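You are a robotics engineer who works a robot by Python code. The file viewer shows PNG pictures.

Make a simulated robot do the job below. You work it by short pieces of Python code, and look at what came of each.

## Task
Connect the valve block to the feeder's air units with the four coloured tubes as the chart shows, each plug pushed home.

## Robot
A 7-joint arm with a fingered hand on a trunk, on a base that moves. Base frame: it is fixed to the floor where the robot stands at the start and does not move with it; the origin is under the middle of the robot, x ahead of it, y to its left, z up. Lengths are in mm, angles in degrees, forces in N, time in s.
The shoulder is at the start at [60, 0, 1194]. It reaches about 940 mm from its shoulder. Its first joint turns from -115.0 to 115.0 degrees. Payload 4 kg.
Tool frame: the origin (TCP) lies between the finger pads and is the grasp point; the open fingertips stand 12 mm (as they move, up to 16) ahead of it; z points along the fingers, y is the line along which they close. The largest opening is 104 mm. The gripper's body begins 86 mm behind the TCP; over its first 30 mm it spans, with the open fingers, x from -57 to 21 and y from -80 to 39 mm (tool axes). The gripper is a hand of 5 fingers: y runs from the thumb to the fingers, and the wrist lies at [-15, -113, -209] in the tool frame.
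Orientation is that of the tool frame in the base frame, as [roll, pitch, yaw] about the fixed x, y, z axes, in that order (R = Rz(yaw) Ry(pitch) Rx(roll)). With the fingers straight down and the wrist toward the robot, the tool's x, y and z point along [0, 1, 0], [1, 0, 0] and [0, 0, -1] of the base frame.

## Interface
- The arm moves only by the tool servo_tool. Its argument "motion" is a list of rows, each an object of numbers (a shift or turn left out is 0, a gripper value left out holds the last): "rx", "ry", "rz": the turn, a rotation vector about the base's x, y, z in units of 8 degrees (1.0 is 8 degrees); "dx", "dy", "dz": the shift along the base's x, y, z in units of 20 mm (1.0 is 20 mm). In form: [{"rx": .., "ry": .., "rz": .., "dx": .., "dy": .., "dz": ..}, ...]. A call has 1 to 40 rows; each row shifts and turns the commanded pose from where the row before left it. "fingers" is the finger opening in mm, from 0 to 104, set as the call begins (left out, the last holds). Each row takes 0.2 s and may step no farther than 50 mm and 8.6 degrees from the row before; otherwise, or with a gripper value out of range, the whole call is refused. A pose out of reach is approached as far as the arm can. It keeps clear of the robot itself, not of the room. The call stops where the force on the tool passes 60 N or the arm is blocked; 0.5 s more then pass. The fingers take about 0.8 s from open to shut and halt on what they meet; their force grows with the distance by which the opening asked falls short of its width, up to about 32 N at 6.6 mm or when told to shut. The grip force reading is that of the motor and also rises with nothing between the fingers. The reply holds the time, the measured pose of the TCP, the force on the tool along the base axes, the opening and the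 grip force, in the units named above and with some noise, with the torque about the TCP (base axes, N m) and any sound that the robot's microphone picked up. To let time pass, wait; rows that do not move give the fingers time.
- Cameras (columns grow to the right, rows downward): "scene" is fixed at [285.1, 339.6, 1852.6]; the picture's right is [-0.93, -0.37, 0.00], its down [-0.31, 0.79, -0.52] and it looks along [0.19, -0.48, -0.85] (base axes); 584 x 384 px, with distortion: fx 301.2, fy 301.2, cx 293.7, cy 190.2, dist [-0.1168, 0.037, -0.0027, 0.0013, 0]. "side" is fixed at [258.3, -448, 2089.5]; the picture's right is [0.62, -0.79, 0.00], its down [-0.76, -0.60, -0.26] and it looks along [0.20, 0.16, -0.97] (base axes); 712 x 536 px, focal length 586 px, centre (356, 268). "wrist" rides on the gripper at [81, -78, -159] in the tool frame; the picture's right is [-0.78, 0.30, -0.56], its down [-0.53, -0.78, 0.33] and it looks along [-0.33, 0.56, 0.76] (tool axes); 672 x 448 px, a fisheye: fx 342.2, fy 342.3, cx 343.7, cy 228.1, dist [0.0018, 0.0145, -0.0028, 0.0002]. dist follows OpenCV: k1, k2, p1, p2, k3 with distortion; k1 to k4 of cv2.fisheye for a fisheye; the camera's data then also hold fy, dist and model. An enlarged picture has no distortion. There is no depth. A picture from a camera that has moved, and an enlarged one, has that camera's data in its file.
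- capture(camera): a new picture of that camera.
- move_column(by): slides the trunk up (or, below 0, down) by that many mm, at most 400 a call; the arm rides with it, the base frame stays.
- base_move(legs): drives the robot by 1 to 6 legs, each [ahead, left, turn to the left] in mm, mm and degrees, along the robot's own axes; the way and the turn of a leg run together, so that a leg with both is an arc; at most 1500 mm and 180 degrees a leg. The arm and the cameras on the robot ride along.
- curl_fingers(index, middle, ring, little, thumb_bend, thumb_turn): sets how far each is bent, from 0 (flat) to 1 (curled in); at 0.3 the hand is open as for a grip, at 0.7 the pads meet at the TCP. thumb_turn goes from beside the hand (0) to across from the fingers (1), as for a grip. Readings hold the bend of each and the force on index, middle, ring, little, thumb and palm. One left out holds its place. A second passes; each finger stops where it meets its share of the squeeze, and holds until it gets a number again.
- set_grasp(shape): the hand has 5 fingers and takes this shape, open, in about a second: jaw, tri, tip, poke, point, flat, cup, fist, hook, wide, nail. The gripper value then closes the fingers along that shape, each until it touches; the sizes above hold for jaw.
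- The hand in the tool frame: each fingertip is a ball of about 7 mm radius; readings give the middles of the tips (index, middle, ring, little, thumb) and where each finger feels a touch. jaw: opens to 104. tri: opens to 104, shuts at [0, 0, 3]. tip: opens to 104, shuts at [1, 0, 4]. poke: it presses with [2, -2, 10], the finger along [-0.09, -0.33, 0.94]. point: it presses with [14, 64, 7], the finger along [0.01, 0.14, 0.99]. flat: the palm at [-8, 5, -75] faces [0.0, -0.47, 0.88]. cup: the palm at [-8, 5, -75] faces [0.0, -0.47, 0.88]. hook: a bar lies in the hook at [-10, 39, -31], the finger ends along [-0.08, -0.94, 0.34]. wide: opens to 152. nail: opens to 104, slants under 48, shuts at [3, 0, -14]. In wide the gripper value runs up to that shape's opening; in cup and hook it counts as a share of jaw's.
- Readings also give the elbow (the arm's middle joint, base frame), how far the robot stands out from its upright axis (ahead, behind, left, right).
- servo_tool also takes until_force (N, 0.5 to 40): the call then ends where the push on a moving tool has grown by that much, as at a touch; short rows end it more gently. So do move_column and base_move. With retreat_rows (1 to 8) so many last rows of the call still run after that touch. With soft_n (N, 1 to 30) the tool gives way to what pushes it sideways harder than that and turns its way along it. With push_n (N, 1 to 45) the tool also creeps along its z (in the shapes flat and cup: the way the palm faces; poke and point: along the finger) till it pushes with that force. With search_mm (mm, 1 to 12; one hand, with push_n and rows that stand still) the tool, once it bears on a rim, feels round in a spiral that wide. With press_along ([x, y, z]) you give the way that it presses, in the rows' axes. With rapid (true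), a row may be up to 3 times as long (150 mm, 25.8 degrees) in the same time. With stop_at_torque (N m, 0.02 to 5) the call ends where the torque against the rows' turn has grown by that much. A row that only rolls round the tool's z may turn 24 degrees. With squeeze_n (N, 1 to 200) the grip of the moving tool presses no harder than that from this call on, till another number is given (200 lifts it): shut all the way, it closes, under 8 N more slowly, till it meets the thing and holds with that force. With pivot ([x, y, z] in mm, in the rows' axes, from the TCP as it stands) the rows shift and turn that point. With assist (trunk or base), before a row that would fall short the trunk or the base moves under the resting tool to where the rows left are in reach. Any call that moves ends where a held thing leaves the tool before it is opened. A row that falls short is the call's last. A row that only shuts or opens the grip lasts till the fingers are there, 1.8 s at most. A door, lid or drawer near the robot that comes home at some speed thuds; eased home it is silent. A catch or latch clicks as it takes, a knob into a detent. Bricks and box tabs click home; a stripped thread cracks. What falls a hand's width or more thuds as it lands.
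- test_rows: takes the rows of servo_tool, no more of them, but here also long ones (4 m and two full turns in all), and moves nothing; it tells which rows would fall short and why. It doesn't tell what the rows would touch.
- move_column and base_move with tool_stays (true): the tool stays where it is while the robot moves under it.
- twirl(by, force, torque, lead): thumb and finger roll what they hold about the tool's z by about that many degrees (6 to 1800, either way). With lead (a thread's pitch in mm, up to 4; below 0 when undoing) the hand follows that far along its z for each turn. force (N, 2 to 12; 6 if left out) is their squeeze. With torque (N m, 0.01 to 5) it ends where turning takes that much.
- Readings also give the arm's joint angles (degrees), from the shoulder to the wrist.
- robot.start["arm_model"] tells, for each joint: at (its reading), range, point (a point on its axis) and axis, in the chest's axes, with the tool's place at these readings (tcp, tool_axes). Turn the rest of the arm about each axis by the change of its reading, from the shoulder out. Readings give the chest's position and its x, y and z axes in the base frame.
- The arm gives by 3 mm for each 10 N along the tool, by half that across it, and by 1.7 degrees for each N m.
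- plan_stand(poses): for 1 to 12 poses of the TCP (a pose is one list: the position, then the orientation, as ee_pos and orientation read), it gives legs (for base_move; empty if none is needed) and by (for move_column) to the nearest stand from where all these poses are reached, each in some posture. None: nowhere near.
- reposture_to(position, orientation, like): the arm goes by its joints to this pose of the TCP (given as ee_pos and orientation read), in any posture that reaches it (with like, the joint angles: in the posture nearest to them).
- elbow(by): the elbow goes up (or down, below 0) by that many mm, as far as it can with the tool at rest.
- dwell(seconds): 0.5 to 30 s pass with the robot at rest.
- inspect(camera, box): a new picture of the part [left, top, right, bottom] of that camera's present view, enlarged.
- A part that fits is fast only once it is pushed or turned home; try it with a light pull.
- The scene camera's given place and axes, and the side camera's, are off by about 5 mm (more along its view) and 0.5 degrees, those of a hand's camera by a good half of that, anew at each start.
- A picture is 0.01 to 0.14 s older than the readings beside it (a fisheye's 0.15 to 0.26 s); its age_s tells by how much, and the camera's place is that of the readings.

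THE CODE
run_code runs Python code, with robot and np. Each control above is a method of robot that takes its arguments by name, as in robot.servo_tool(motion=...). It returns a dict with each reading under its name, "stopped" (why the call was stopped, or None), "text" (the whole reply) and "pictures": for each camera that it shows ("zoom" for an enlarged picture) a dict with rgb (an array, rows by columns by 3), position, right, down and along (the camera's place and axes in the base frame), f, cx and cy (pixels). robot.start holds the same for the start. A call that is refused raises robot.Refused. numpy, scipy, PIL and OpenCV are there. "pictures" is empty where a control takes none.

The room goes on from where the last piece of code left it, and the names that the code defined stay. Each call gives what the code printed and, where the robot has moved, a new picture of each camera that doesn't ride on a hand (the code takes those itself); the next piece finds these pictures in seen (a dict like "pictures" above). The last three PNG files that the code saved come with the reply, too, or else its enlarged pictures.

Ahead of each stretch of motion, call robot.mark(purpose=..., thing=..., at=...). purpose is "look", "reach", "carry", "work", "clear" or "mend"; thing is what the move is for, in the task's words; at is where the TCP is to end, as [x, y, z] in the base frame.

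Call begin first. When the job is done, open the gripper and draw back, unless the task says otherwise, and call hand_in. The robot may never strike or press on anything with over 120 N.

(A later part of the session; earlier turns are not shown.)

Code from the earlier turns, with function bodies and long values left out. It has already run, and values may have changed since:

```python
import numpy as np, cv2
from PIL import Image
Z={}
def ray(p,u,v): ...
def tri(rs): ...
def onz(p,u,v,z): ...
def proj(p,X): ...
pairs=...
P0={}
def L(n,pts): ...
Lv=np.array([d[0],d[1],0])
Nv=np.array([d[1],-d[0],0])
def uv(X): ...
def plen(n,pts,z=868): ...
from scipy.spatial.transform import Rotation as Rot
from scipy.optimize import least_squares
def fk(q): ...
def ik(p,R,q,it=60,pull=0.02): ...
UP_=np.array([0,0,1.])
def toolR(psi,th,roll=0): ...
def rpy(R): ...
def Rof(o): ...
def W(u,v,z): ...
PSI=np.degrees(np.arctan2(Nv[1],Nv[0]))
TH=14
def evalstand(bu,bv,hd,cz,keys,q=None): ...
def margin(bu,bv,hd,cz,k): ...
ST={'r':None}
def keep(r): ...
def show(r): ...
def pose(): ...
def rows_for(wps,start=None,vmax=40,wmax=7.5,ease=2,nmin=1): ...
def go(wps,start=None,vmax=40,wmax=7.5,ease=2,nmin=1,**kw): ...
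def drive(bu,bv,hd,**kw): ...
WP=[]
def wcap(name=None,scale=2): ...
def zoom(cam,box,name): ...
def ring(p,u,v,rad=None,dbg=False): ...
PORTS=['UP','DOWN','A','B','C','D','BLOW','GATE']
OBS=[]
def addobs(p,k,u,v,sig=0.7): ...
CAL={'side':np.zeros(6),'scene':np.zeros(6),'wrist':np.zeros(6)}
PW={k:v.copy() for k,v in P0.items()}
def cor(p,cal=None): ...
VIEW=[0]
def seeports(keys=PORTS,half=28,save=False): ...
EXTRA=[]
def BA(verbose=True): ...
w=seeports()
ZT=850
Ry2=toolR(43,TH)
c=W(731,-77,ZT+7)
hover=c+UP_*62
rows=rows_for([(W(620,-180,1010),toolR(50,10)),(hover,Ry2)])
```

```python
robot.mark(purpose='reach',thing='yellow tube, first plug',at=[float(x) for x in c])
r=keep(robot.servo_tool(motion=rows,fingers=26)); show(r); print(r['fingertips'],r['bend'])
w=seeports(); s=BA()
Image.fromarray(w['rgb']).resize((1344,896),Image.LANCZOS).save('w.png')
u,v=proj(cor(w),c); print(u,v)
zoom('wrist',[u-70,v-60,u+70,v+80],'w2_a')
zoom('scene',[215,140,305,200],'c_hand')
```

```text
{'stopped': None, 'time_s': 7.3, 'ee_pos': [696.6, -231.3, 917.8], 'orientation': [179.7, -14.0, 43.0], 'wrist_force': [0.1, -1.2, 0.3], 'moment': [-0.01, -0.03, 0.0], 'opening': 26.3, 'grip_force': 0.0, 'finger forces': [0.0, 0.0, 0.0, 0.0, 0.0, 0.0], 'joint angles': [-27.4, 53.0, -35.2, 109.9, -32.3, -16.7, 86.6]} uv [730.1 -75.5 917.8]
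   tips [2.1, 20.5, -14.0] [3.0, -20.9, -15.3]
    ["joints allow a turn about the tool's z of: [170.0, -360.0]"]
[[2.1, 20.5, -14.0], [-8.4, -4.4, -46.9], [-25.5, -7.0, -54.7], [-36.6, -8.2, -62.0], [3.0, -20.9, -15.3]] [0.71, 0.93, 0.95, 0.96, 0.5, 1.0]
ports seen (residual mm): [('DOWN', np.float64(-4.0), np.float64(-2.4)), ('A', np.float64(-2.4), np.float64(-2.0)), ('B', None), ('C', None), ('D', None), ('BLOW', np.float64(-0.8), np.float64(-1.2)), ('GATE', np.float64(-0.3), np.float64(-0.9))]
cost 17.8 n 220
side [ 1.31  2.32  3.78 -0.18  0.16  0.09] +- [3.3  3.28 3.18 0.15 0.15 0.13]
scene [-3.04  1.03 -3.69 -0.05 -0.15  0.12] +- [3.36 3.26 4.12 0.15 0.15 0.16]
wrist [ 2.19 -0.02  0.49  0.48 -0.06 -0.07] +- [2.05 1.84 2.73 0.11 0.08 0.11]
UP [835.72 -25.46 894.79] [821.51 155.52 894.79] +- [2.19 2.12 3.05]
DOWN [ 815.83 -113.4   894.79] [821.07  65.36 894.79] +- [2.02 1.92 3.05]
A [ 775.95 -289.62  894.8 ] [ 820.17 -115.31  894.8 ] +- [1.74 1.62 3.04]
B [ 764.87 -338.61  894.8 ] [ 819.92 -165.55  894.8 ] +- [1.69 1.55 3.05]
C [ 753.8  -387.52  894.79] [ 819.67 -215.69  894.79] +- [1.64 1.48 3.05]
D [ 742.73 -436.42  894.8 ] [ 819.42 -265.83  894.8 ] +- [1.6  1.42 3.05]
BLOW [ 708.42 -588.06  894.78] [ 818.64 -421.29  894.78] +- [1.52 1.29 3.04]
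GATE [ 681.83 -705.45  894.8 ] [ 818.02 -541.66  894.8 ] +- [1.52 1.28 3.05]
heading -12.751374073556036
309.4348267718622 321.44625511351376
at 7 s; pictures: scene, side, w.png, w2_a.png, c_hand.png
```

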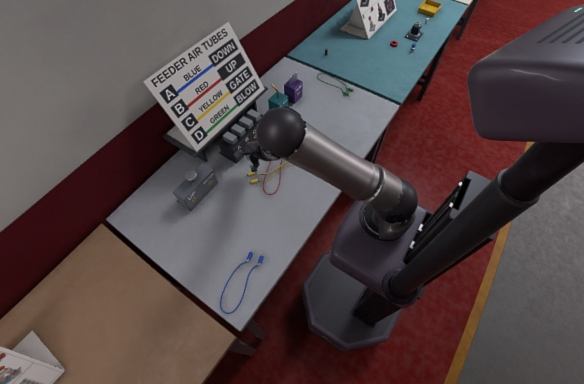

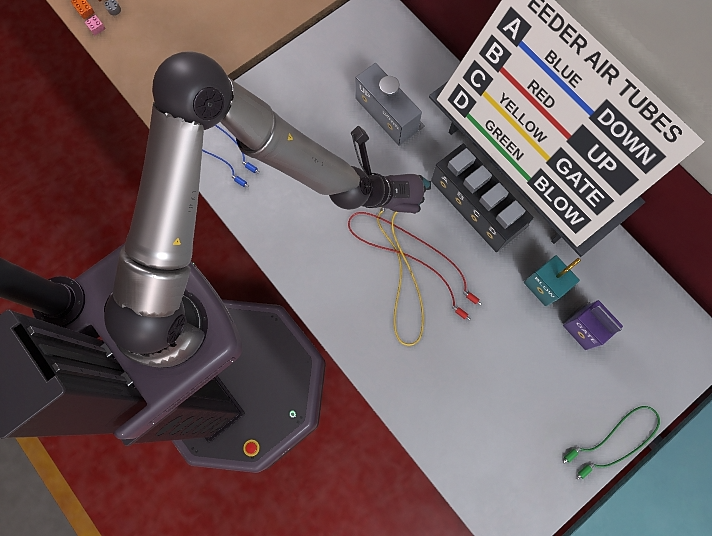

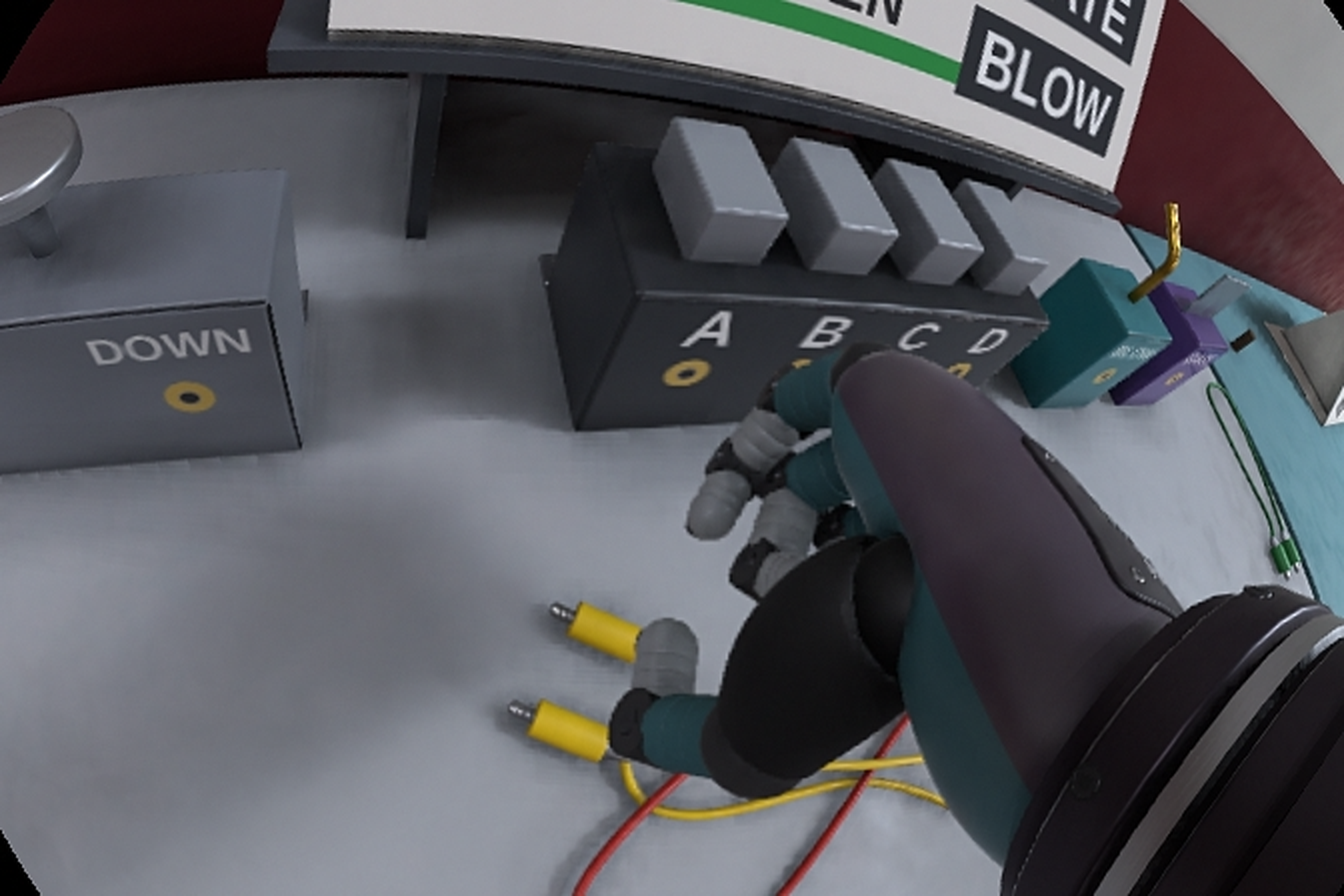

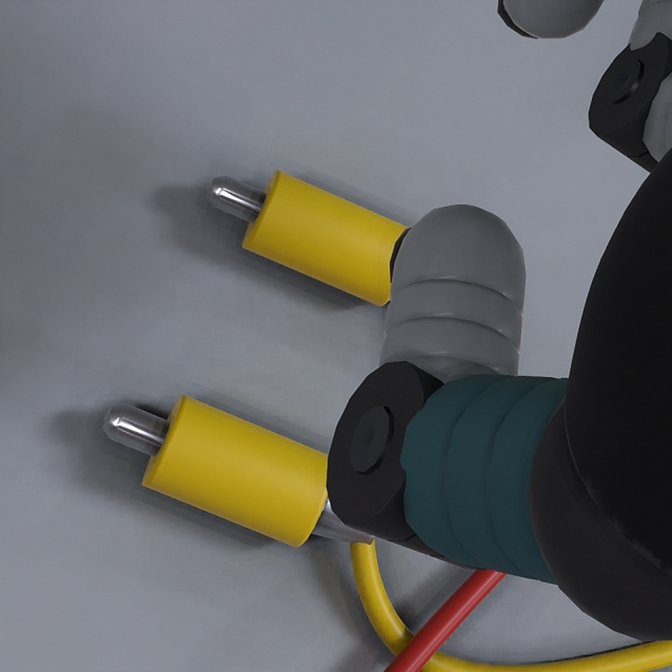

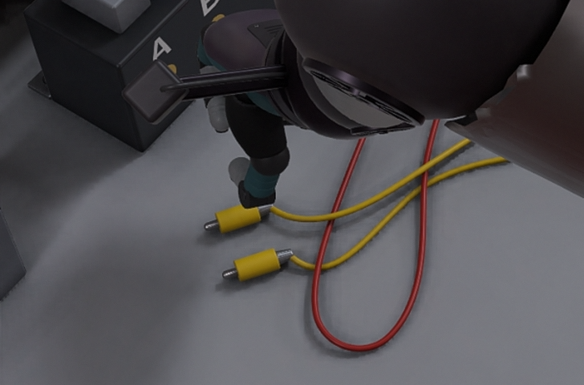

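```python
p=zoom('wrist',[300,215,400,385],'w2_b'); e,Re=pose(); tips=np.array(ST['r']['fingertips'])
im=p['rgb'].copy()
for cal,col in [(np.zeros(6),(255,0,0)),(None,(0,255,0))]:
    q=cor(p,cal)
    for i in (0,4):
        X=e+Re@tips[i]; u,v=proj(q,X); rr=7*p['f']/((X-q['position'])@q['along']); cv2.circle(im,(int(u),int(v)),int(rr),col,1); print(i,u,v,rr)
Image.fromarray(im).resize((1008,1008)).save('o.png')
X,er=tri([ray(cor(Z['w2_a']),371,437),ray(cor(Z['c_hand']),250,197)]); print(Re.T@(X-e),er)
for k,a,b in [('y2tip',(211,189),(205,227)),('y1tip',(106,419),(223,276))]:
    print(k,uv(onz(cor(Z['w2_a']),*a,857.5)),uv(PW[k]))
```

```text
0 375.9489552234185 159.1739799252423 45.9848328547855
4 293.34754481287365 410.49902951316255 52.7042520011947
0 362.79422274733327 170.18589036943712 46.14037743542653
4 277.418840544104 423.0040699495996 52.987707535554215
[  5.21 -39.54 -13.3 ] [1.5646924490891934, 1.564692449089255]
y2tip [747.1  -55.06 857.5 ] [747.49 -55.4  856.78]
y1tip [715.16 -33.08 857.5 ] [715.36 -33.26 856.92]
at 7 s; pictures: w2_b.png, o.png
```

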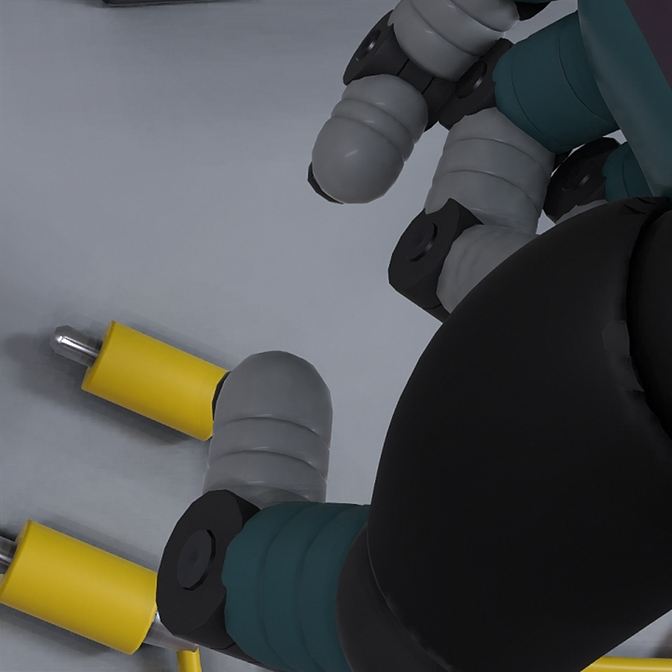

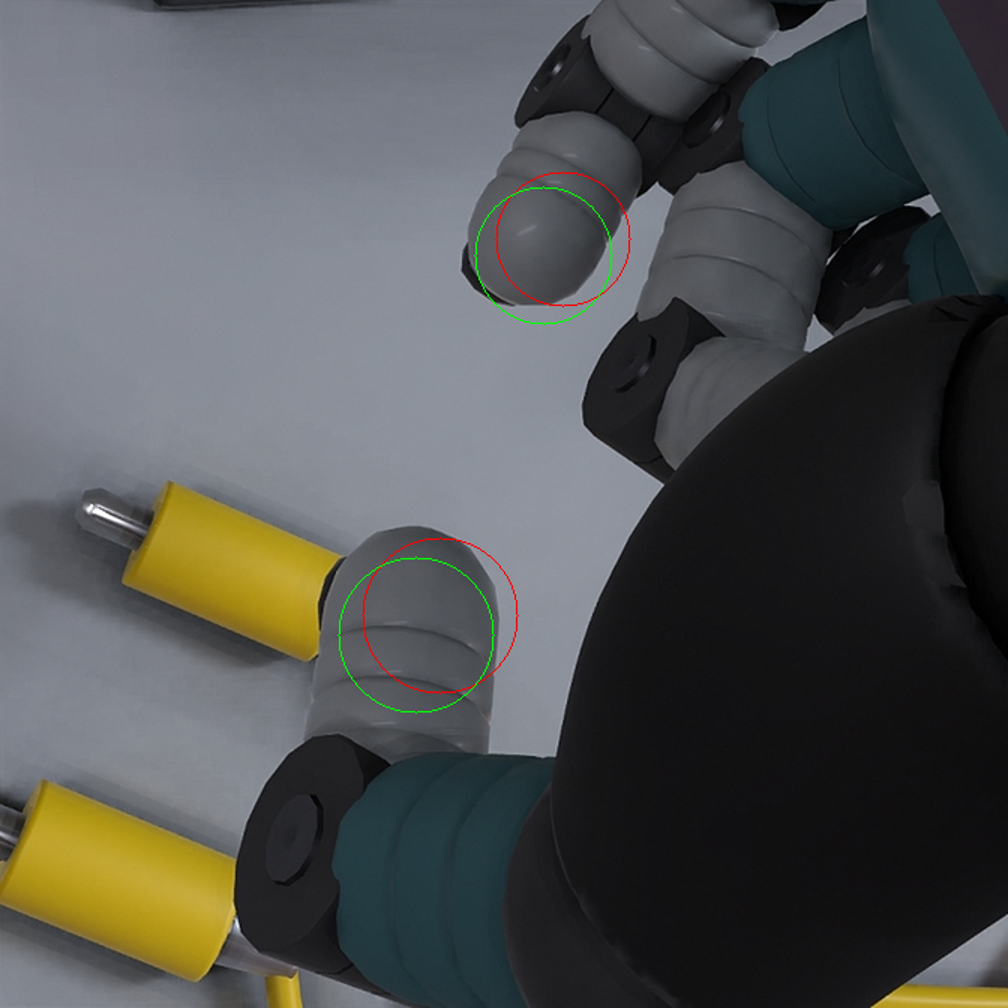

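```python
p=zoom('scene',[236,156,272,190],'c_thumb')
def tray(p,u,v,e=None,Re=None):
    if e is None: e,Re=p['ee']
    o,d=ray(cor(p),u,v); return Re.T@(o-e),Re.T@d
def onx(p,u,v,x):
    o,d=tray(p,u,v); return o+d*(x-o[0])/d[0]
for x in (8,10,12,14): print(x,onx(Z['w2_b'],196,557,x),onx(Z['w2_b'],372,45,x))
o,d=tray(Z['w2_b'],274,407); print([o+d*(z-o[2])/d[2] for z in (-15,)]); o,d=tray(Z['w2_b'],357,160); print([o+d*(z-o[2])/d[2] for z in (-14,)])
```

```text
8 [  8.   -40.65 -15.64] [  8.    40.73 -14.69]
10 [ 10.   -41.58 -19.61] [ 10.    37.56 -18.68]
12 [ 12.   -42.51 -23.58] [ 12.    34.39 -22.68]
14 [ 14.   -43.44 -27.55] [ 14.    31.22 -26.67]
[array([  4.09, -19.11, -15.  ])]
[array([  3.6 ,  21.45, -14.  ])]
at 7 s; pictures: c_thumb.png
```

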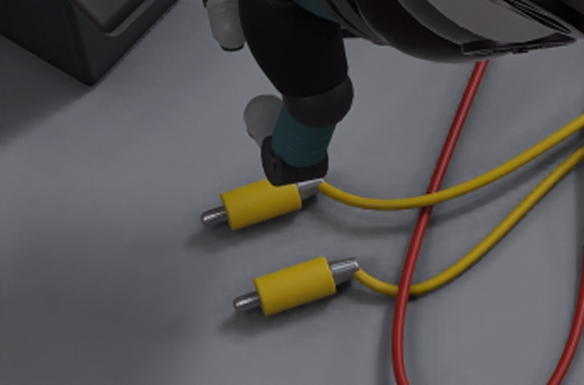

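```python
for a,b in [((274,407),(265,116)),((196,557),(266,162))]:
    X,er=tri([tray(Z['w2_b'],*a),tray(Z['c_thumb'],*b)]); print(X,er)
print(tray(Z['w2_b'],196,557)[1],tray(Z['c_thumb'],266,162)[1])
im=cv2.resize(Z['c_thumb']['rgb'][60:220,200:380],None,fx=5,fy=5,interpolation=cv2.INTER_CUBIC); Image.fromarray(np.clip(im*2.0,0,255).astype(np.uint8)).save('o.png')
```

```text
[  4.08 -19.18 -15.61] [0.3074783946776559, 0.3074783946776876]
[ 11.08 -42.05 -21.3 ] [0.20939539233030866, 0.2093953923303242]
[-0.44  0.21  0.87] [-0.27  0.58  0.77]
at 7 s; pictures: o.png
```

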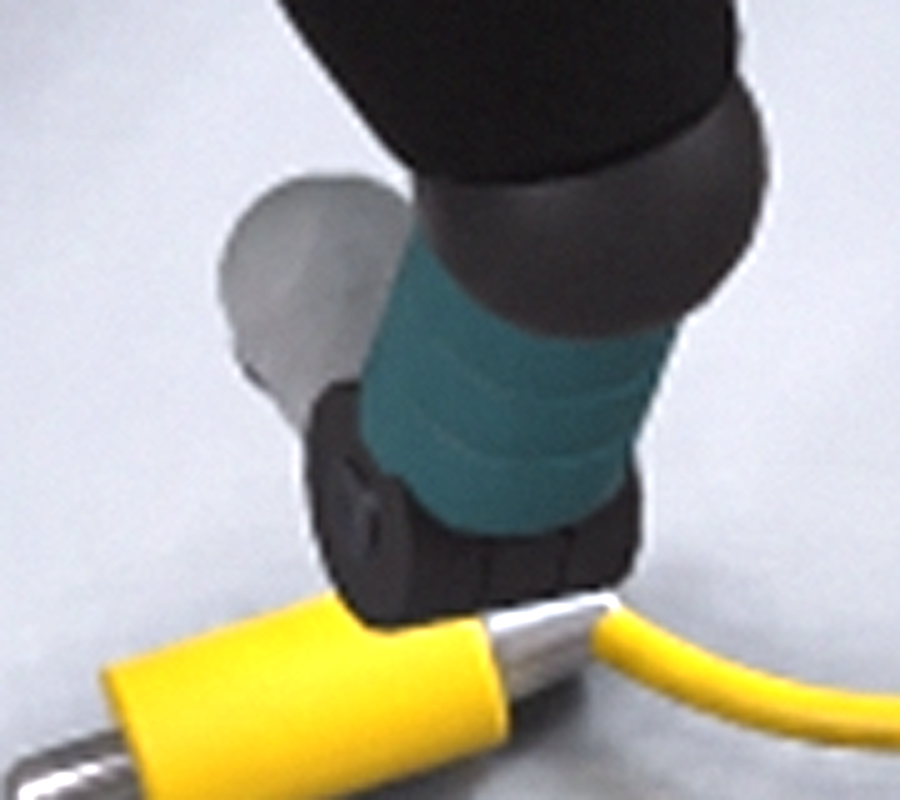

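```python
addobs(Z['w2_a'],'y2tip',211,189,3); addobs(Z['w2_a'],'y1tip',106,419,3)
r=keep(robot.set_grasp(shape='tip')); show(r); print(r['fingertips'],r['bend'])
tipy=onz(cor(Z['w2_a']),211,189,857.5)
a=onz(cor(Z['w2_a']),166,441,857.5); b=onz(cor(Z['w2_a']),372,531,857.5); print('y1 heading',np.degrees(np.arctan2(*(onz(cor(Z['w2_a']),106,419,857.5)-b)[[1,0]])))
pd=np.array([np.cos(np.radians(43)),np.sin(np.radians(43)),0])
gp=tipy-pd*25.5     # pinch point, 16 mm behind the body's front face
tcp=gp-Ry2@np.array([1.5,0,3.5])
r=go([(tcp+UP_*27,Ry2)],vmax=14,fingers=24,nmin=5); print(r['fingertips'],r['bend'])
p=zoom('wrist',[280,215,400,385],'w3_b'); zoom('scene',[236,156,272,190],'c_thumb')
```

```text
{'stopped': None, 'time_s': 8.2, 'ee_pos': [696.5, -231.3, 917.8], 'orientation': [179.7, -14.0, 43.0], 'wrist_force': [0.4, 0.3, 0.2], 'moment': [0.0, 0.0, 0.0], 'opening': 97.2, 'grip_force': 0.1, 'finger forces': [0.0, 0.1, 0.1, 0.0, 0.0, 0.0], 'joint angles': [-27.4, 53.0, -35.2, 109.9, -32.3, -16.7, 86.6]} uv [730.01 -75.52 917.8 ]
   tips [-0.5, 57.5, 2.0] [0.8, -59.0, 1.8]
[[-0.5, 57.5, 2.0], [-8.4, -4.4, -46.9], [-25.5, -7.0, -54.7], [-36.6, -8.2, -62.0], [0.8, -59.0, 1.8]] [0.31, 0.93, 0.95, 0.96, 0.31, 0.97]
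y1 heading 42.86913052956081
{'stopped': None, 'time_s': 9.9, 'ee_pos': [697.5, -236.1, 890.0], 'orientation': [-179.8, -14.0, 43.0], 'wrist_force': [0.7, -0.2, -1.0], 'moment': [-0.02, 0.04, -0.01], 'opening': 21.0, 'grip_force': 0.1, 'finger forces': [0.1, 0.1, 0.0, 0.1, 0.1, 0.0], 'joint angles': [-27.3, 58.3, -35.8, 108.1, -30.9, -19.6, 87.9]} uv [732.02 -79.99 890.  ]
   tips [1.8, 13.1, 2.5] [0.9, -14.4, 2.8]
    ["joints allow a turn about the tool's z of: [170.0, -330.0]"]
[[1.8, 13.1, 2.5], [-9.3, -3.2, -47.8], [-24.5, -6.7, -56.4], [-36.5, -8.1, -63.2], [0.9, -14.4, 2.8]] [0.66, 0.94, 0.96, 0.97, 0.62, 1.0]
at 10 s; pictures: scene, side, w3_b.png, c_thumb.png
```

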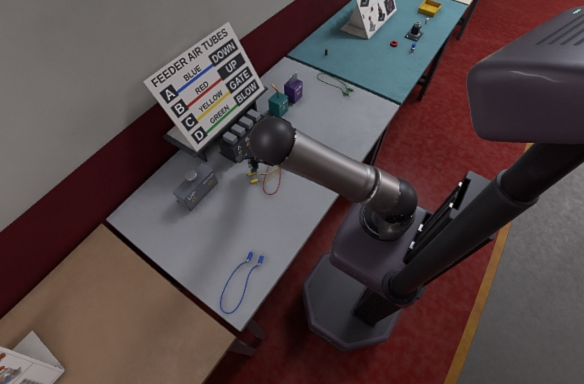

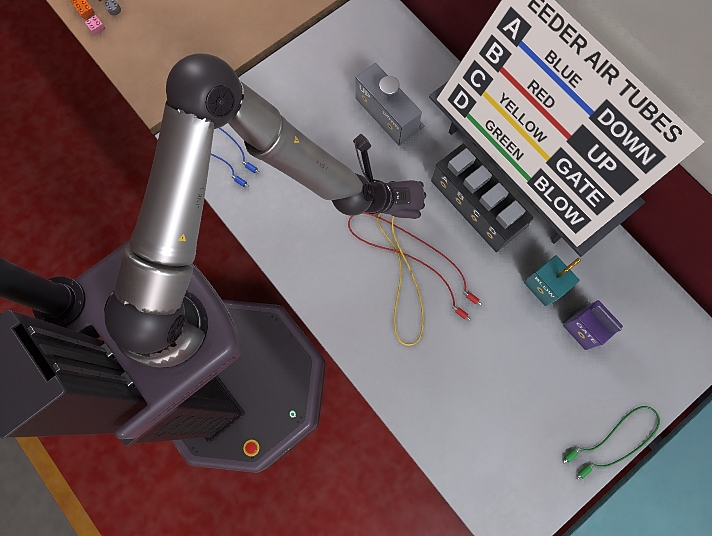

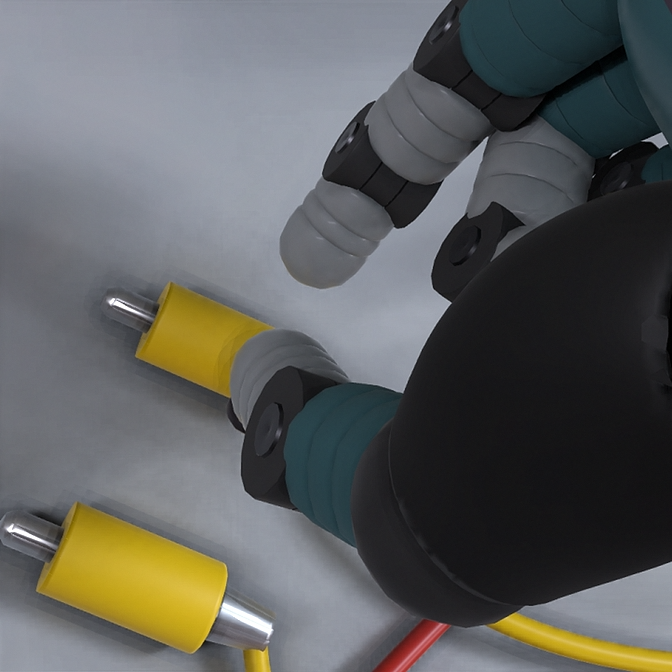

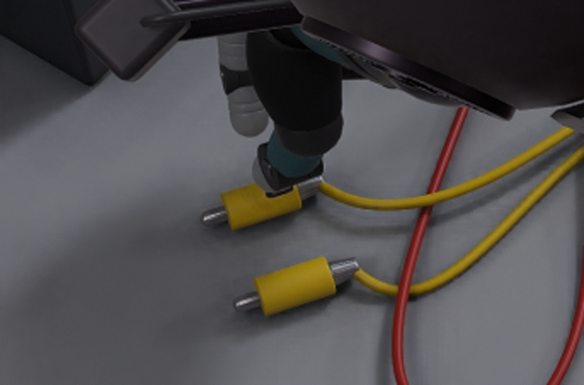

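```python
for a,b in [((321,246),(249,117)),((283,381),(272,176)),((268,428),(266,162))]:
    X,er=tri([tray(Z['w3_b'],*a),tray(Z['c_thumb'],*b)]); print(X,er)
addobs(Z['w3_b'],'y2tip',103,298,3)
X,er=tri([ray(cor(Z['w3_b']),103,298),ray(cor(Z['w2_a']),211,189),ray(cor(Z['c_thumb']),201,219),ray(cor(Z['s_yplug']),399,93)]); print(uv(X),er, uv(onz(cor(Z['w3_b']),103,298,857.5)))
r=go([(tcp+UP_*16,Ry2)],vmax=5,ease=1,fingers=35); print(r['fingertips'],r['bend'])
p=zoom('wrist',[280,215,400,385],'w4_b')
```

```text
[ 7.46  3.21 -7.73] [1.1215675381515222, 1.1215675381515093]
[  2.22 -14.3    3.  ] [0.41009002535792716, 0.41009002535788014]
[ 13.98 -30.44 -25.08] [1.254815115619444, 1.2548151156195075]
[747.62 -54.91 856.33] [1.5177376788825754, 0.4801073127139791, 0.5560652442544195, 0.8959275215971019] [746.4  -53.31 857.5 ]
{'stopped': None, 'time_s': 11.1, 'ee_pos': [697.5, -233.0, 876.3], 'orientation': [-179.8, -13.9, 43.0], 'wrist_force': [0.0, 0.0, 0.0], 'moment': [0.01, 0.01, -0.02], 'opening': 34.4, 'grip_force': 0.1, 'finger forces': [0.0, 0.0, 0.0, 0.0, 0.0, 0.0], 'joint angles': [-28.1, 60.7, -36.1, 107.7, -28.8, -20.9, 87.5]} uv [731.35 -76.96 876.3 ]
   tips [0.4, 24.4, 3.9] [0.1, -25.1, 3.7]
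    ["joints allow a turn about the tool's z of: [170.0, -330.0]"]
[[0.4, 24.4, 3.9], [-10.2, -4.3, -47.2], [-25.1, -6.9, -55.2], [-37.0, -7.6, -61.9], [0.1, -25.1, 3.7]] [0.56, 0.93, 0.95, 0.96, 0.57, 1.0]
at 11 s; pictures: scene, side, w4_b.png
```

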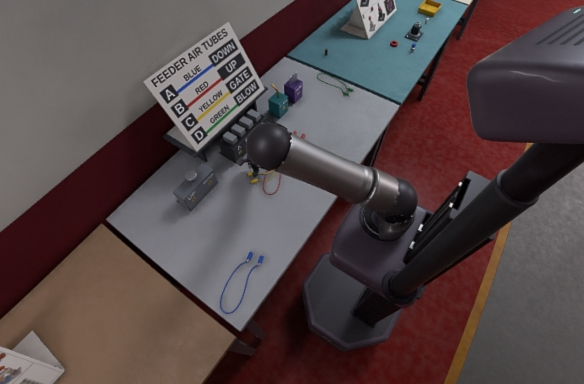

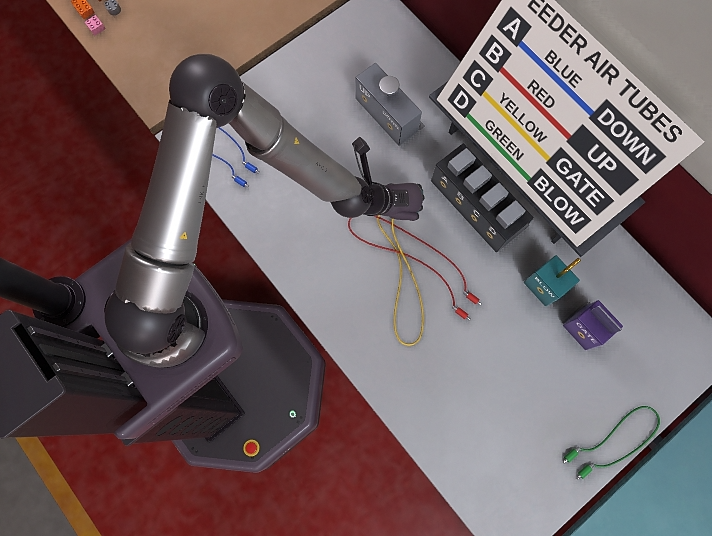

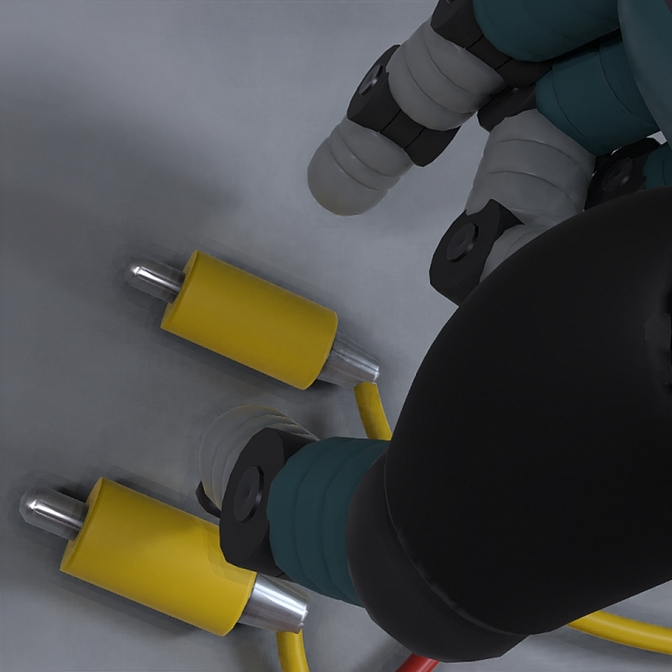

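```python
p=Z['w4_b']; e,Re=pose()
t=onz(cor(p),126,272,857); b=onz(cor(p),379,371,857); print(uv(t),uv(b),np.linalg.norm(t-b),np.degrees(np.arctan2(*(t-b)[[1,0]])),Re.T@(t-e),Re.T@(b-e), e-(p['position']-Re@np.array([81,-78,-159.])))
addobs(p,'y2tip',126,272,3)
gp=t-(t-b)/np.linalg.norm(t-b)*25.5; tcp=gp-Ry2@np.array([1.0,0,3.8]); print(tcp,e)
r=go([(tcp+UP_*7,Ry2),(tcp-UP_*7,Ry2)],vmax=3,ease=0,fingers=28,until_force=2.5); print(r['fingertips'],r['bend'])
p=zoom('wrist',[280,215,400,385],'w5_b')
```

```text
[745.11 -53.28 857.  ] [721.53 -92.36 857.  ] 45.64453043081843 46.42129344448331 [21.88 -2.   25.3 ] [-22.35   0.68  14.35] [ 0.01 -0.23 -1.23]
[ 697.09 -232.61  860.45] [ 697.5 -233.   876.3]
{'stopped': "stopped in row 7: the force on the tool changed by as much as was asked; the commanded pose now lies on the row's line, as far along as the tool got", 'time_s': 13.0, 'ee_pos': [697.0, -232.0, 862.6], 'orientation': [-179.7, -13.9, 43.0], 'wrist_force': [0.9, -0.2, 0.7], 'moment': [0.03, 0.04, -0.01], 'opening': 27.3, 'grip_force': 0.1, 'finger forces': [0.1, 0.0, 0.0, 0.0, 0.6, 0.1], 'joint angles': [-28.3, 63.2, -36.0, 106.8, -26.7, -21.9, 87.0]} uv [730.65 -76.09 862.6 ]
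   tips [-0.6, 21.2, 3.7] [-0.1, -21.9, 2.5]
    ['touch: [-, -, -, -, [-5.6, -23.3, 10.6]]', "joints allow a turn about the tool's z of: [170.0, -330.0]", "stopped in row 7: the force on the tool changed by as much as was asked; the commanded pose now lies on the row's line, as far along as the tool got"]
[[-0.6, 21.2, 3.7], [-10.2, -4.3, -47.2], [-25.1, -6.9, -55.2], [-36.2, -8.1, -61.2], [-0.1, -21.9, 2.5]] [0.59, 0.93, 0.95, 0.96, 0.59, 1.0]
at 13 s; pictures: scene, side, w5_b.png
```

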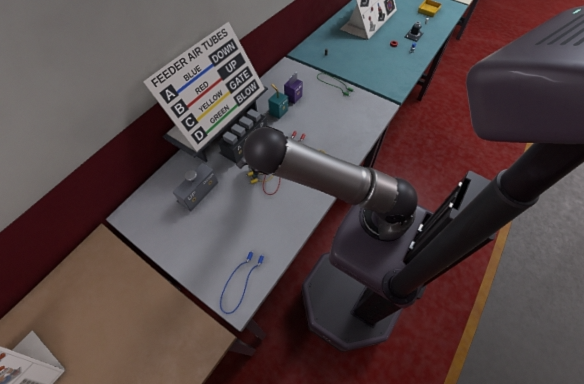

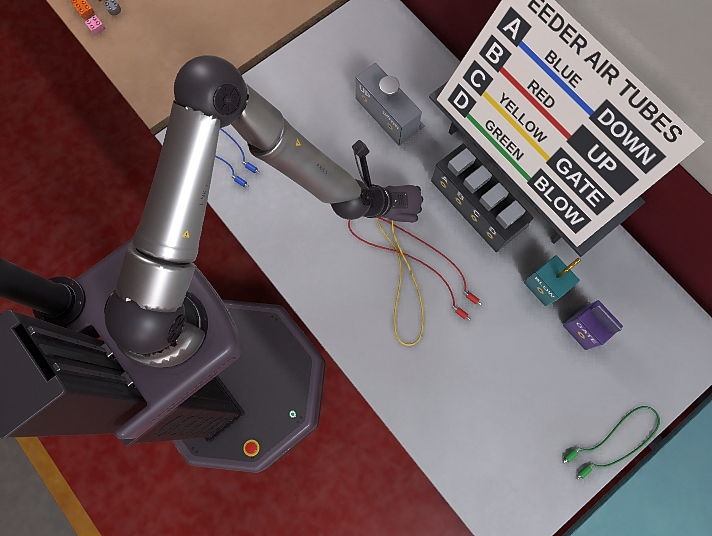

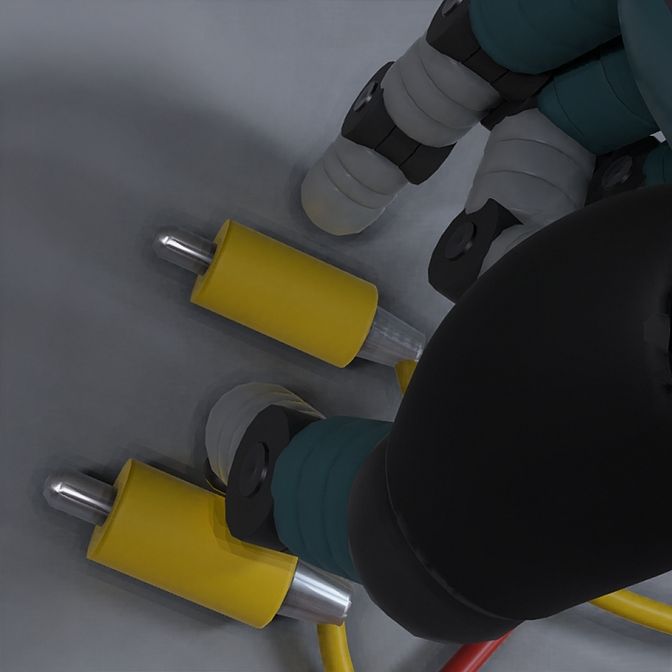

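```python
r=keep(robot.servo_tool(motion=[dict(dz=0.015)]+[dict(dz=0)]*3,fingers=0,squeeze_n=30)); show(r); print(r['fingertips'],r['bend'])
p=zoom('wrist',[295,240,385,340],'w6_b'); zoom('scene',[236,156,272,190],'c_thumb')
```

```text
{'stopped': None, 'time_s': 14.9, 'ee_pos': [696.4, -233.3, 862.4], 'orientation': [-179.8, -14.0, 43.0], 'wrist_force': [0.5, -0.8, 1.9], 'moment': [0.0, 0.01, 0.01], 'opening': 8.0, 'grip_force': 13.6, 'finger forces': [12.4, 0.0, 0.1, 0.0, 12.5, 0.1], 'joint angles': [-28.4, 63.3, -36.1, 107.1, -26.5, -22.2, 86.9]} uv [730.34 -77.49 862.4 ]
   tips [1.3, 9.2, 3.7] [-0.3, -12.4, 2.5]
    ['mean force: [0.09, 0.07, 1.14]', 'touch: [[1.0, 5.0, 4.0], -, -, -, [0.2, -8.0, 4.1]]', "joints allow a turn about the tool's z of: [170.0, -330.0]"]
[[1.3, 9.2, 3.7], [-9.0, -4.7, -56.1], [-24.9, -7.7, -63.3], [-36.5, -7.0, -69.2], [-0.3, -12.4, 2.5]] [0.68, 0.99, 1.0, 1.0, 0.65, 1.0]
at 15 s; pictures: scene, side, w6_b.png, c_thumb.png
```

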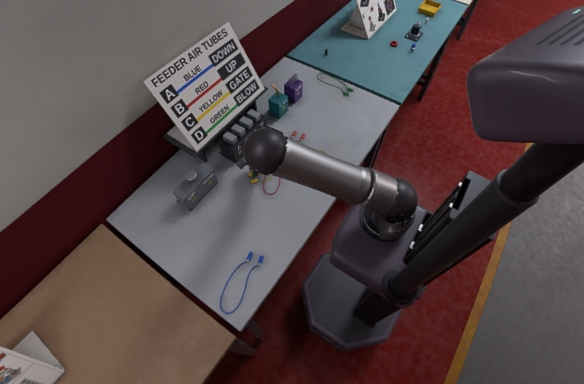

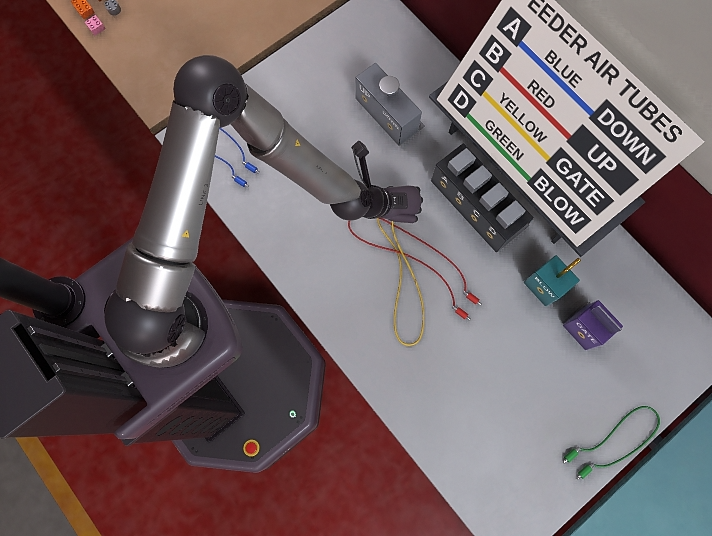

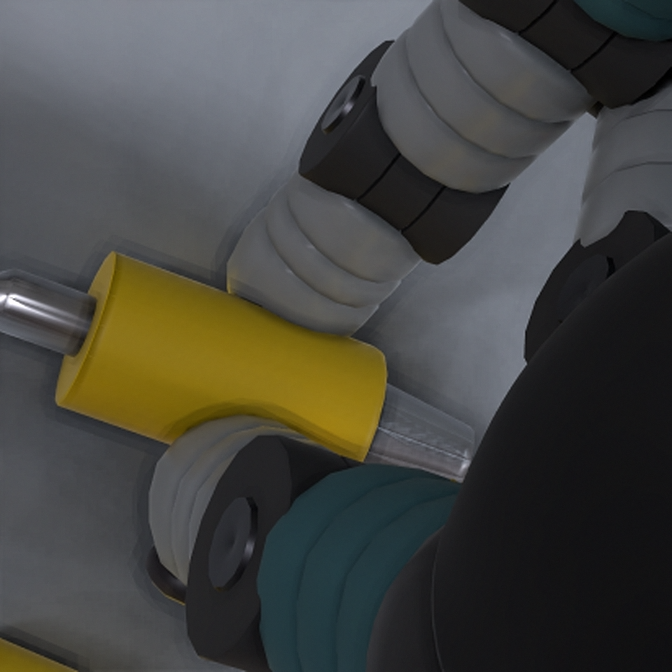

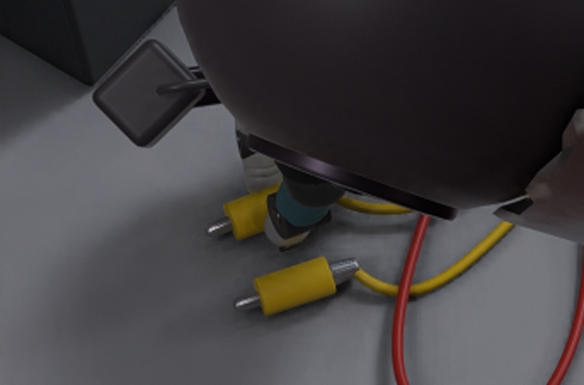

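```python
ZT=851.0
def chroma(im,col):
    im=cv2.GaussianBlur(im.astype(np.float32),(0,0),0.8); r,g,b=im[...,0],im[...,1],im[...,2]; mx=im.max(2)+8
    return {'y':(np.minimum(r,g*1.25)-b)/mx*(g>0.55*r),'r':(r-np.maximum(g,b))/mx*(g<0.6*r),'g':(g-np.maximum(r,b))/mx,'b':(b-np.maximum(r,g))/mx}[col]
THR={'y':0.45,'r':0.33,'g':0.25,'b':0.27}
DIM={'r':7.0,'L':26.0}
ang=np.linspace(0,2*np.pi,72,endpoint=False)
def dirv(psi,pit): return np.array([np.cos(np.radians(pit))*np.cos(np.radians(psi)),np.cos(np.radians(pit))*np.sin(np.radians(psi)),np.sin(np.radians(pit))])
def pj(q,X):
    d=X-q['position']; z=d@q['along']; return np.c_[q['cx']+q['f']*(d@q['right'])/z,q['cy']+q['f']*(d@q['down'])/z]
def circ(c,d,r):
    a=np.cross(d,UP_); a/=np.linalg.norm(a); b=np.cross(d,a); return c+r*(np.outer(np.cos(ang),a)+np.outer(np.sin(ang),b))
from scipy.spatial import ConvexHull
def sdist(q,c,d,r,L,pts):
    H=ConvexHull(pj(q,np.vstack([circ(c+d*L/2,d,r),circ(c-d*L/2,d,r)]))); return (pts@H.equations[:,:2].T+H.equations[:,2]).max(1)
def edgepts(p,col,c,d):
    q=cor(p); s=q['f']/((c-q['position'])@q['along'])
    m=(chroma(p['rgb'],col)>THR[col]).astype(np.uint8); k=max(3,int(s*4.8))|1
    mo=cv2.morphologyEx(m,cv2.MORPH_OPEN,cv2.getStructuringElement(cv2.MORPH_ELLIPSE,(k,k)))
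    n,lab=cv2.connectedComponents(mo); u0=pj(q,c[None])[0]
    if n<2: return np.zeros((0,2)),s
    yy,xx=np.nonzero(lab); i=np.argmin((xx-u0[0])**2+(yy-u0[1])**2); mo=(lab==lab[yy[i],xx[i]]).astype(np.uint8)
    m=m&cv2.dilate(mo,cv2.getStructuringElement(cv2.MORPH_ELLIPSE,(k//2|1,k//2|1)))
    m=cv2.resize(m,None,fx=3,fy=3,interpolation=cv2.INTER_NEAREST)
    cs,_=cv2.findContours(m,cv2.RETR_EXTERNAL,cv2.CHAIN_APPROX_NONE); pts=(max(cs,key=len)[::5,0,:]+.5)/3-.5
    Hh,Ww=p['rgb'].shape[:2]; pts=pts[(pts[:,0]>2)&(pts[:,1]>2)&(pts[:,0]<Ww-3)&(pts[:,1]<Hh-3)]
    return pts,s
def fitplug(ps,col,c,psi,pit=0,zfix=None,pitfix=None,prior=None,freedim=False,draw='o',tips=None):
    E=[edgepts(p,col,np.array(c,float),dirv(psi,pit)) for p in ps]; Q=[cor(p) for p in ps]
    x=np.r_[c,psi,pit,DIM['r'],DIM['L']].astype(float)
    for sc in (2.0,0.7,0.25,0.1):
        def res(x):
            d=dirv(x[3],x[4]); out=[]
            for (pts,s),q in zip(E,Q):
                if len(pts)==0: continue
                e=sdist(q,x[:3],d,x[5],x[6],pts)/s; sc_=max(sc,0.8/s)
                out.append(np.sign(e)*np.sqrt(np.log1p((e/sc_)**2))*0.35)
            pr=[(x[5]-DIM['r'])/(1 if freedim else 0.03),(x[6]-DIM['L'])/(2 if freedim else 0.06)]
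            if zfix is not None: pr.append((x[2]-zfix)/0.1)
            if pitfix is not None: pr.append((x[4]-pitfix[0])/pitfix[1])
            if prior is not None: pr+=list(np.cross(prior[0]-x[:3],d)/prior[1])
            if tips:
                for (i,u,v) in tips: pr+=list((pj(Q[i],(x[:3]+d*(x[6]/2+PIN))[None])[0]-[u,v])/max(1.5,0.15*E[i][1]))
            return np.r_[np.concatenate(out),pr]
        so=least_squares(res,x,x_scale=[1,1,1,2,2,.2,.3],diff_step=None,max_nfev=40); x=so.x
    d=dirv(x[3],x[4])
    if draw:
        ims=[]
        for p,q,(pts,s) in zip(ps,Q,E):
            im=p['rgb'].copy()
            for a in pts[::2]: cv2.circle(im,(int(round(a[0])),int(round(a[1]))),0,(255,0,255),-1)
            for cc,rr in [(x[:3]+d*x[6]/2,x[5]),(x[:3]-d*x[6]/2,x[5]),(x[:3]+d*(x[6]/2),2.5),(x[:3]+d*(x[6]/2+PIN-2.5),2.5)]:
                cv2.polylines(im,[np.round(pj(q,circ(cc,d,rr))*8).astype(np.int32)],True,(0,255,255),1,cv2.LINE_AA,3)
            t=pj(q,(x[:3]+d*(x[6]/2+PIN))[None])[0]; cv2.drawMarker(im,(int(t[0]),int(t[1])),(255,255,255),cv2.MARKER_CROSS,8)
            ims.append(im)
        h=max(i.shape[0] for i in ims); Image.fromarray(np.hstack([np.pad(i,((0,h-i.shape[0]),(0,0),(0,0))) for i in ims])).save(draw+'.png')
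    return x
PIN=9.5
for n in ['w4_b','w5_b']:
    x=fitplug([Z[n]],'y',W(733,-74,858),43,zfix=858,pitfix=(0,5),freedim=True,draw='o1'); print(n,uv(x[:3]),x[3:])
    x=fitplug([Z[n]],'y',W(701,-52,858),43,zfix=858,pitfix=(0,5),freedim=True,draw='o2'); print(n,uv(x[:3]),x[3:])
for c_ in (W(733,-74,858),W(701,-52,858)):
    x=fitplug([Z['s_yplug']],'y',c_,43,zfix=858,pitfix=(0,.1),freedim=True,draw='o3'); print('side',uv(x[:3]),x[3:])
```

```text
w4_b [733.57 -71.71 858.  ] [43.77  0.01  6.7  25.42]
w4_b [701.56 -50.14 858.  ] [43.46 -0.76  6.73 25.57]
w5_b [733.04 -73.64 858.  ] [43.73 -0.17  6.8  25.65]
w5_b [700.69 -51.87 858.  ] [43.56 -0.72  6.8  25.79]
side [735.18 -73.59 858.  ] [43.72 -0.    6.85 24.86]
side [702.95 -51.75 858.  ] [43.44 -0.    6.83 24.79]
at 15 s; pictures: o1.png, o2.png, o3.png
```

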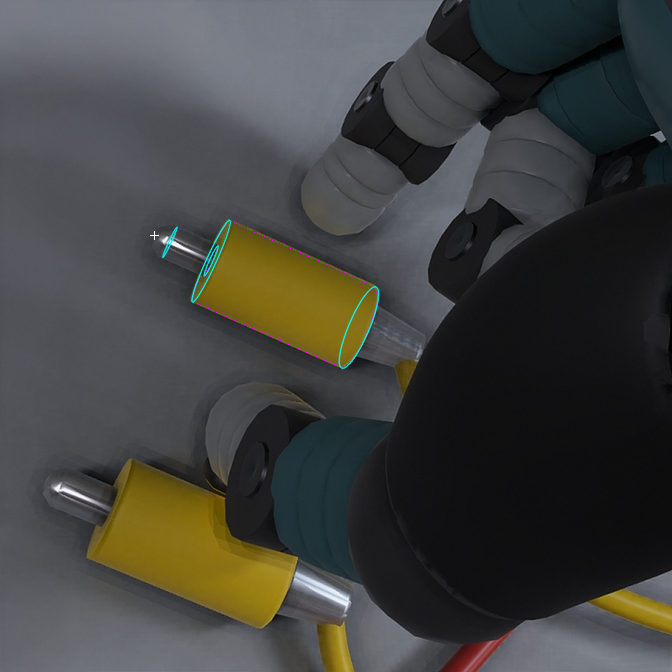

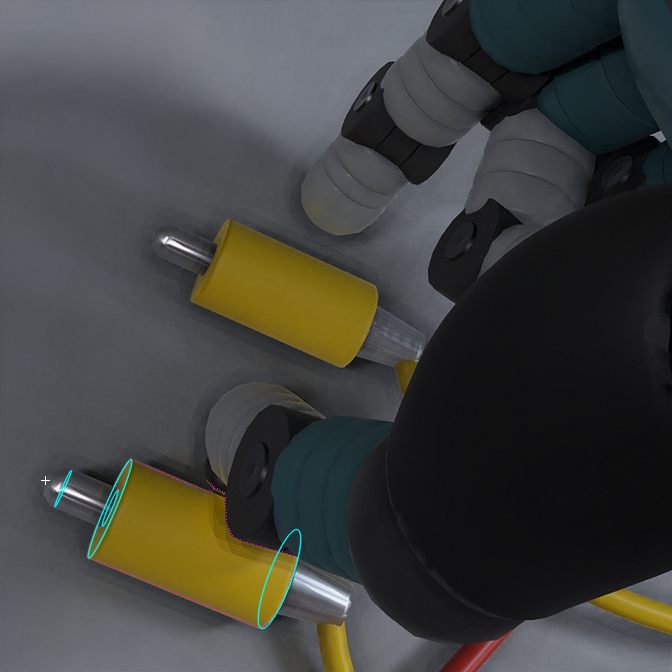

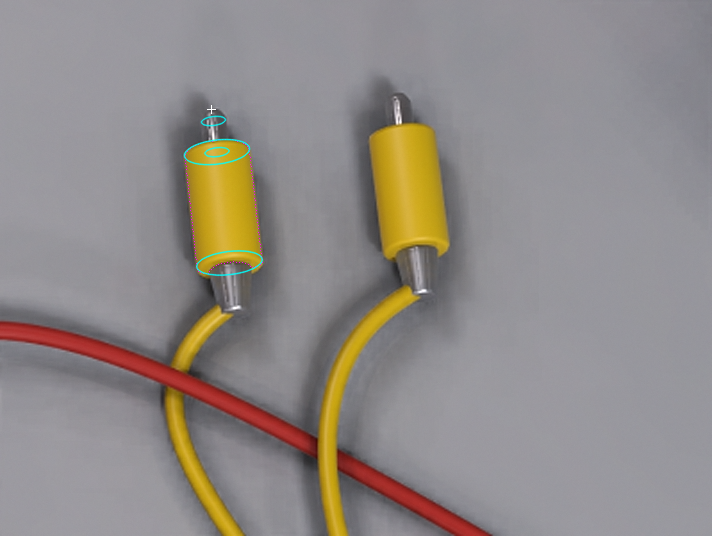

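```python
DIM.update(r=6.85,L=25.8)
def f_table(c,X,ki): return np.r_[[(X[ki[k]][2]-858)/0.7 for k in ['y1tip','y2tip','r1tip','r2tip','g1tip','g2tip']],[(X[ki[k]][2]-851)/1.5 for k in ['ud_botR','ud_botL','blk_botL','blk_botR','blow_botL','blow_botR','gate_botL','gate_botR']]]
FT=[('w2_b',274,407,(3,-20.9,-15.3)),('w2_b',357,160,(2.1,20.5,-14)),('w3_b',321,246,(1.8,13.1,2.5)),('w3_b',283,381,(0.9,-14.4,2.8)),('w4_b',346,175,(0.4,24.4,3.9)),('w5_b',340,195,(-0.6,21.2,3.7)),('w5_b',256,431,(-0.1,-21.9,2.5))]
p=WP[0]; Rc=np.c_[p['right'],p['down'],p['along']]; RC_T=Rof([-179.8,-0.1,90.0]).T@Rc; PC_T=Rof([-179.8,-0.1,90.0]).T@(p['position']-np.array([213.8,-385.0,1129.7]))
p=robot.start['pictures']['wrist']; Rc=np.c_[p['right'],p['down'],p['along']]; RC2=Rof(robot.start['orientation']).T@Rc; print(RC_T.T,RC2.T,PC_T,Rof(robot.start['orientation']).T@(p['position']-robot.start['ee_pos']))
# tool pose implied by each wrist picture vs readings
for n in ['w2_b','w3_b','w4_b','w5_b','w6_b']:
    p=Z[n]; e,Re=p['ee']; Rc=np.c_[p['right'],p['down'],p['along']]; print(n,Re.T@(p['position']-e),np.degrees(Rot.from_matrix((Re.T@Rc)@RC2.T).as_rotvec()))
```

```text
[[-0.78  0.29 -0.56]
 [-0.54 -0.78  0.33]
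 [-0.34  0.56  0.76]] [[-0.78  0.29 -0.56]
 [-0.54 -0.78  0.33]
 [-0.33  0.56  0.76]] [  79.28  -78.76 -158.99] [  79.1   -78.58 -159.26]
w2_b [  82.65  -75.48 -159.22] [ 0.11  0.02 -0.05]
w3_b [  82.92  -78.01 -158.07] [ 0.07  0.03 -0.06]
w4_b [  81.45  -78.18 -160.16] [ 0.08  0.09 -0.05]
w5_b [  80.72  -77.72 -160.52] [ 0.03  0.08 -0.06]
w6_b [  81.74  -79.88 -158.57] [ 0.05  0.13 -0.  ]
at 15 s; pictures: none, as the robot has not moved
```

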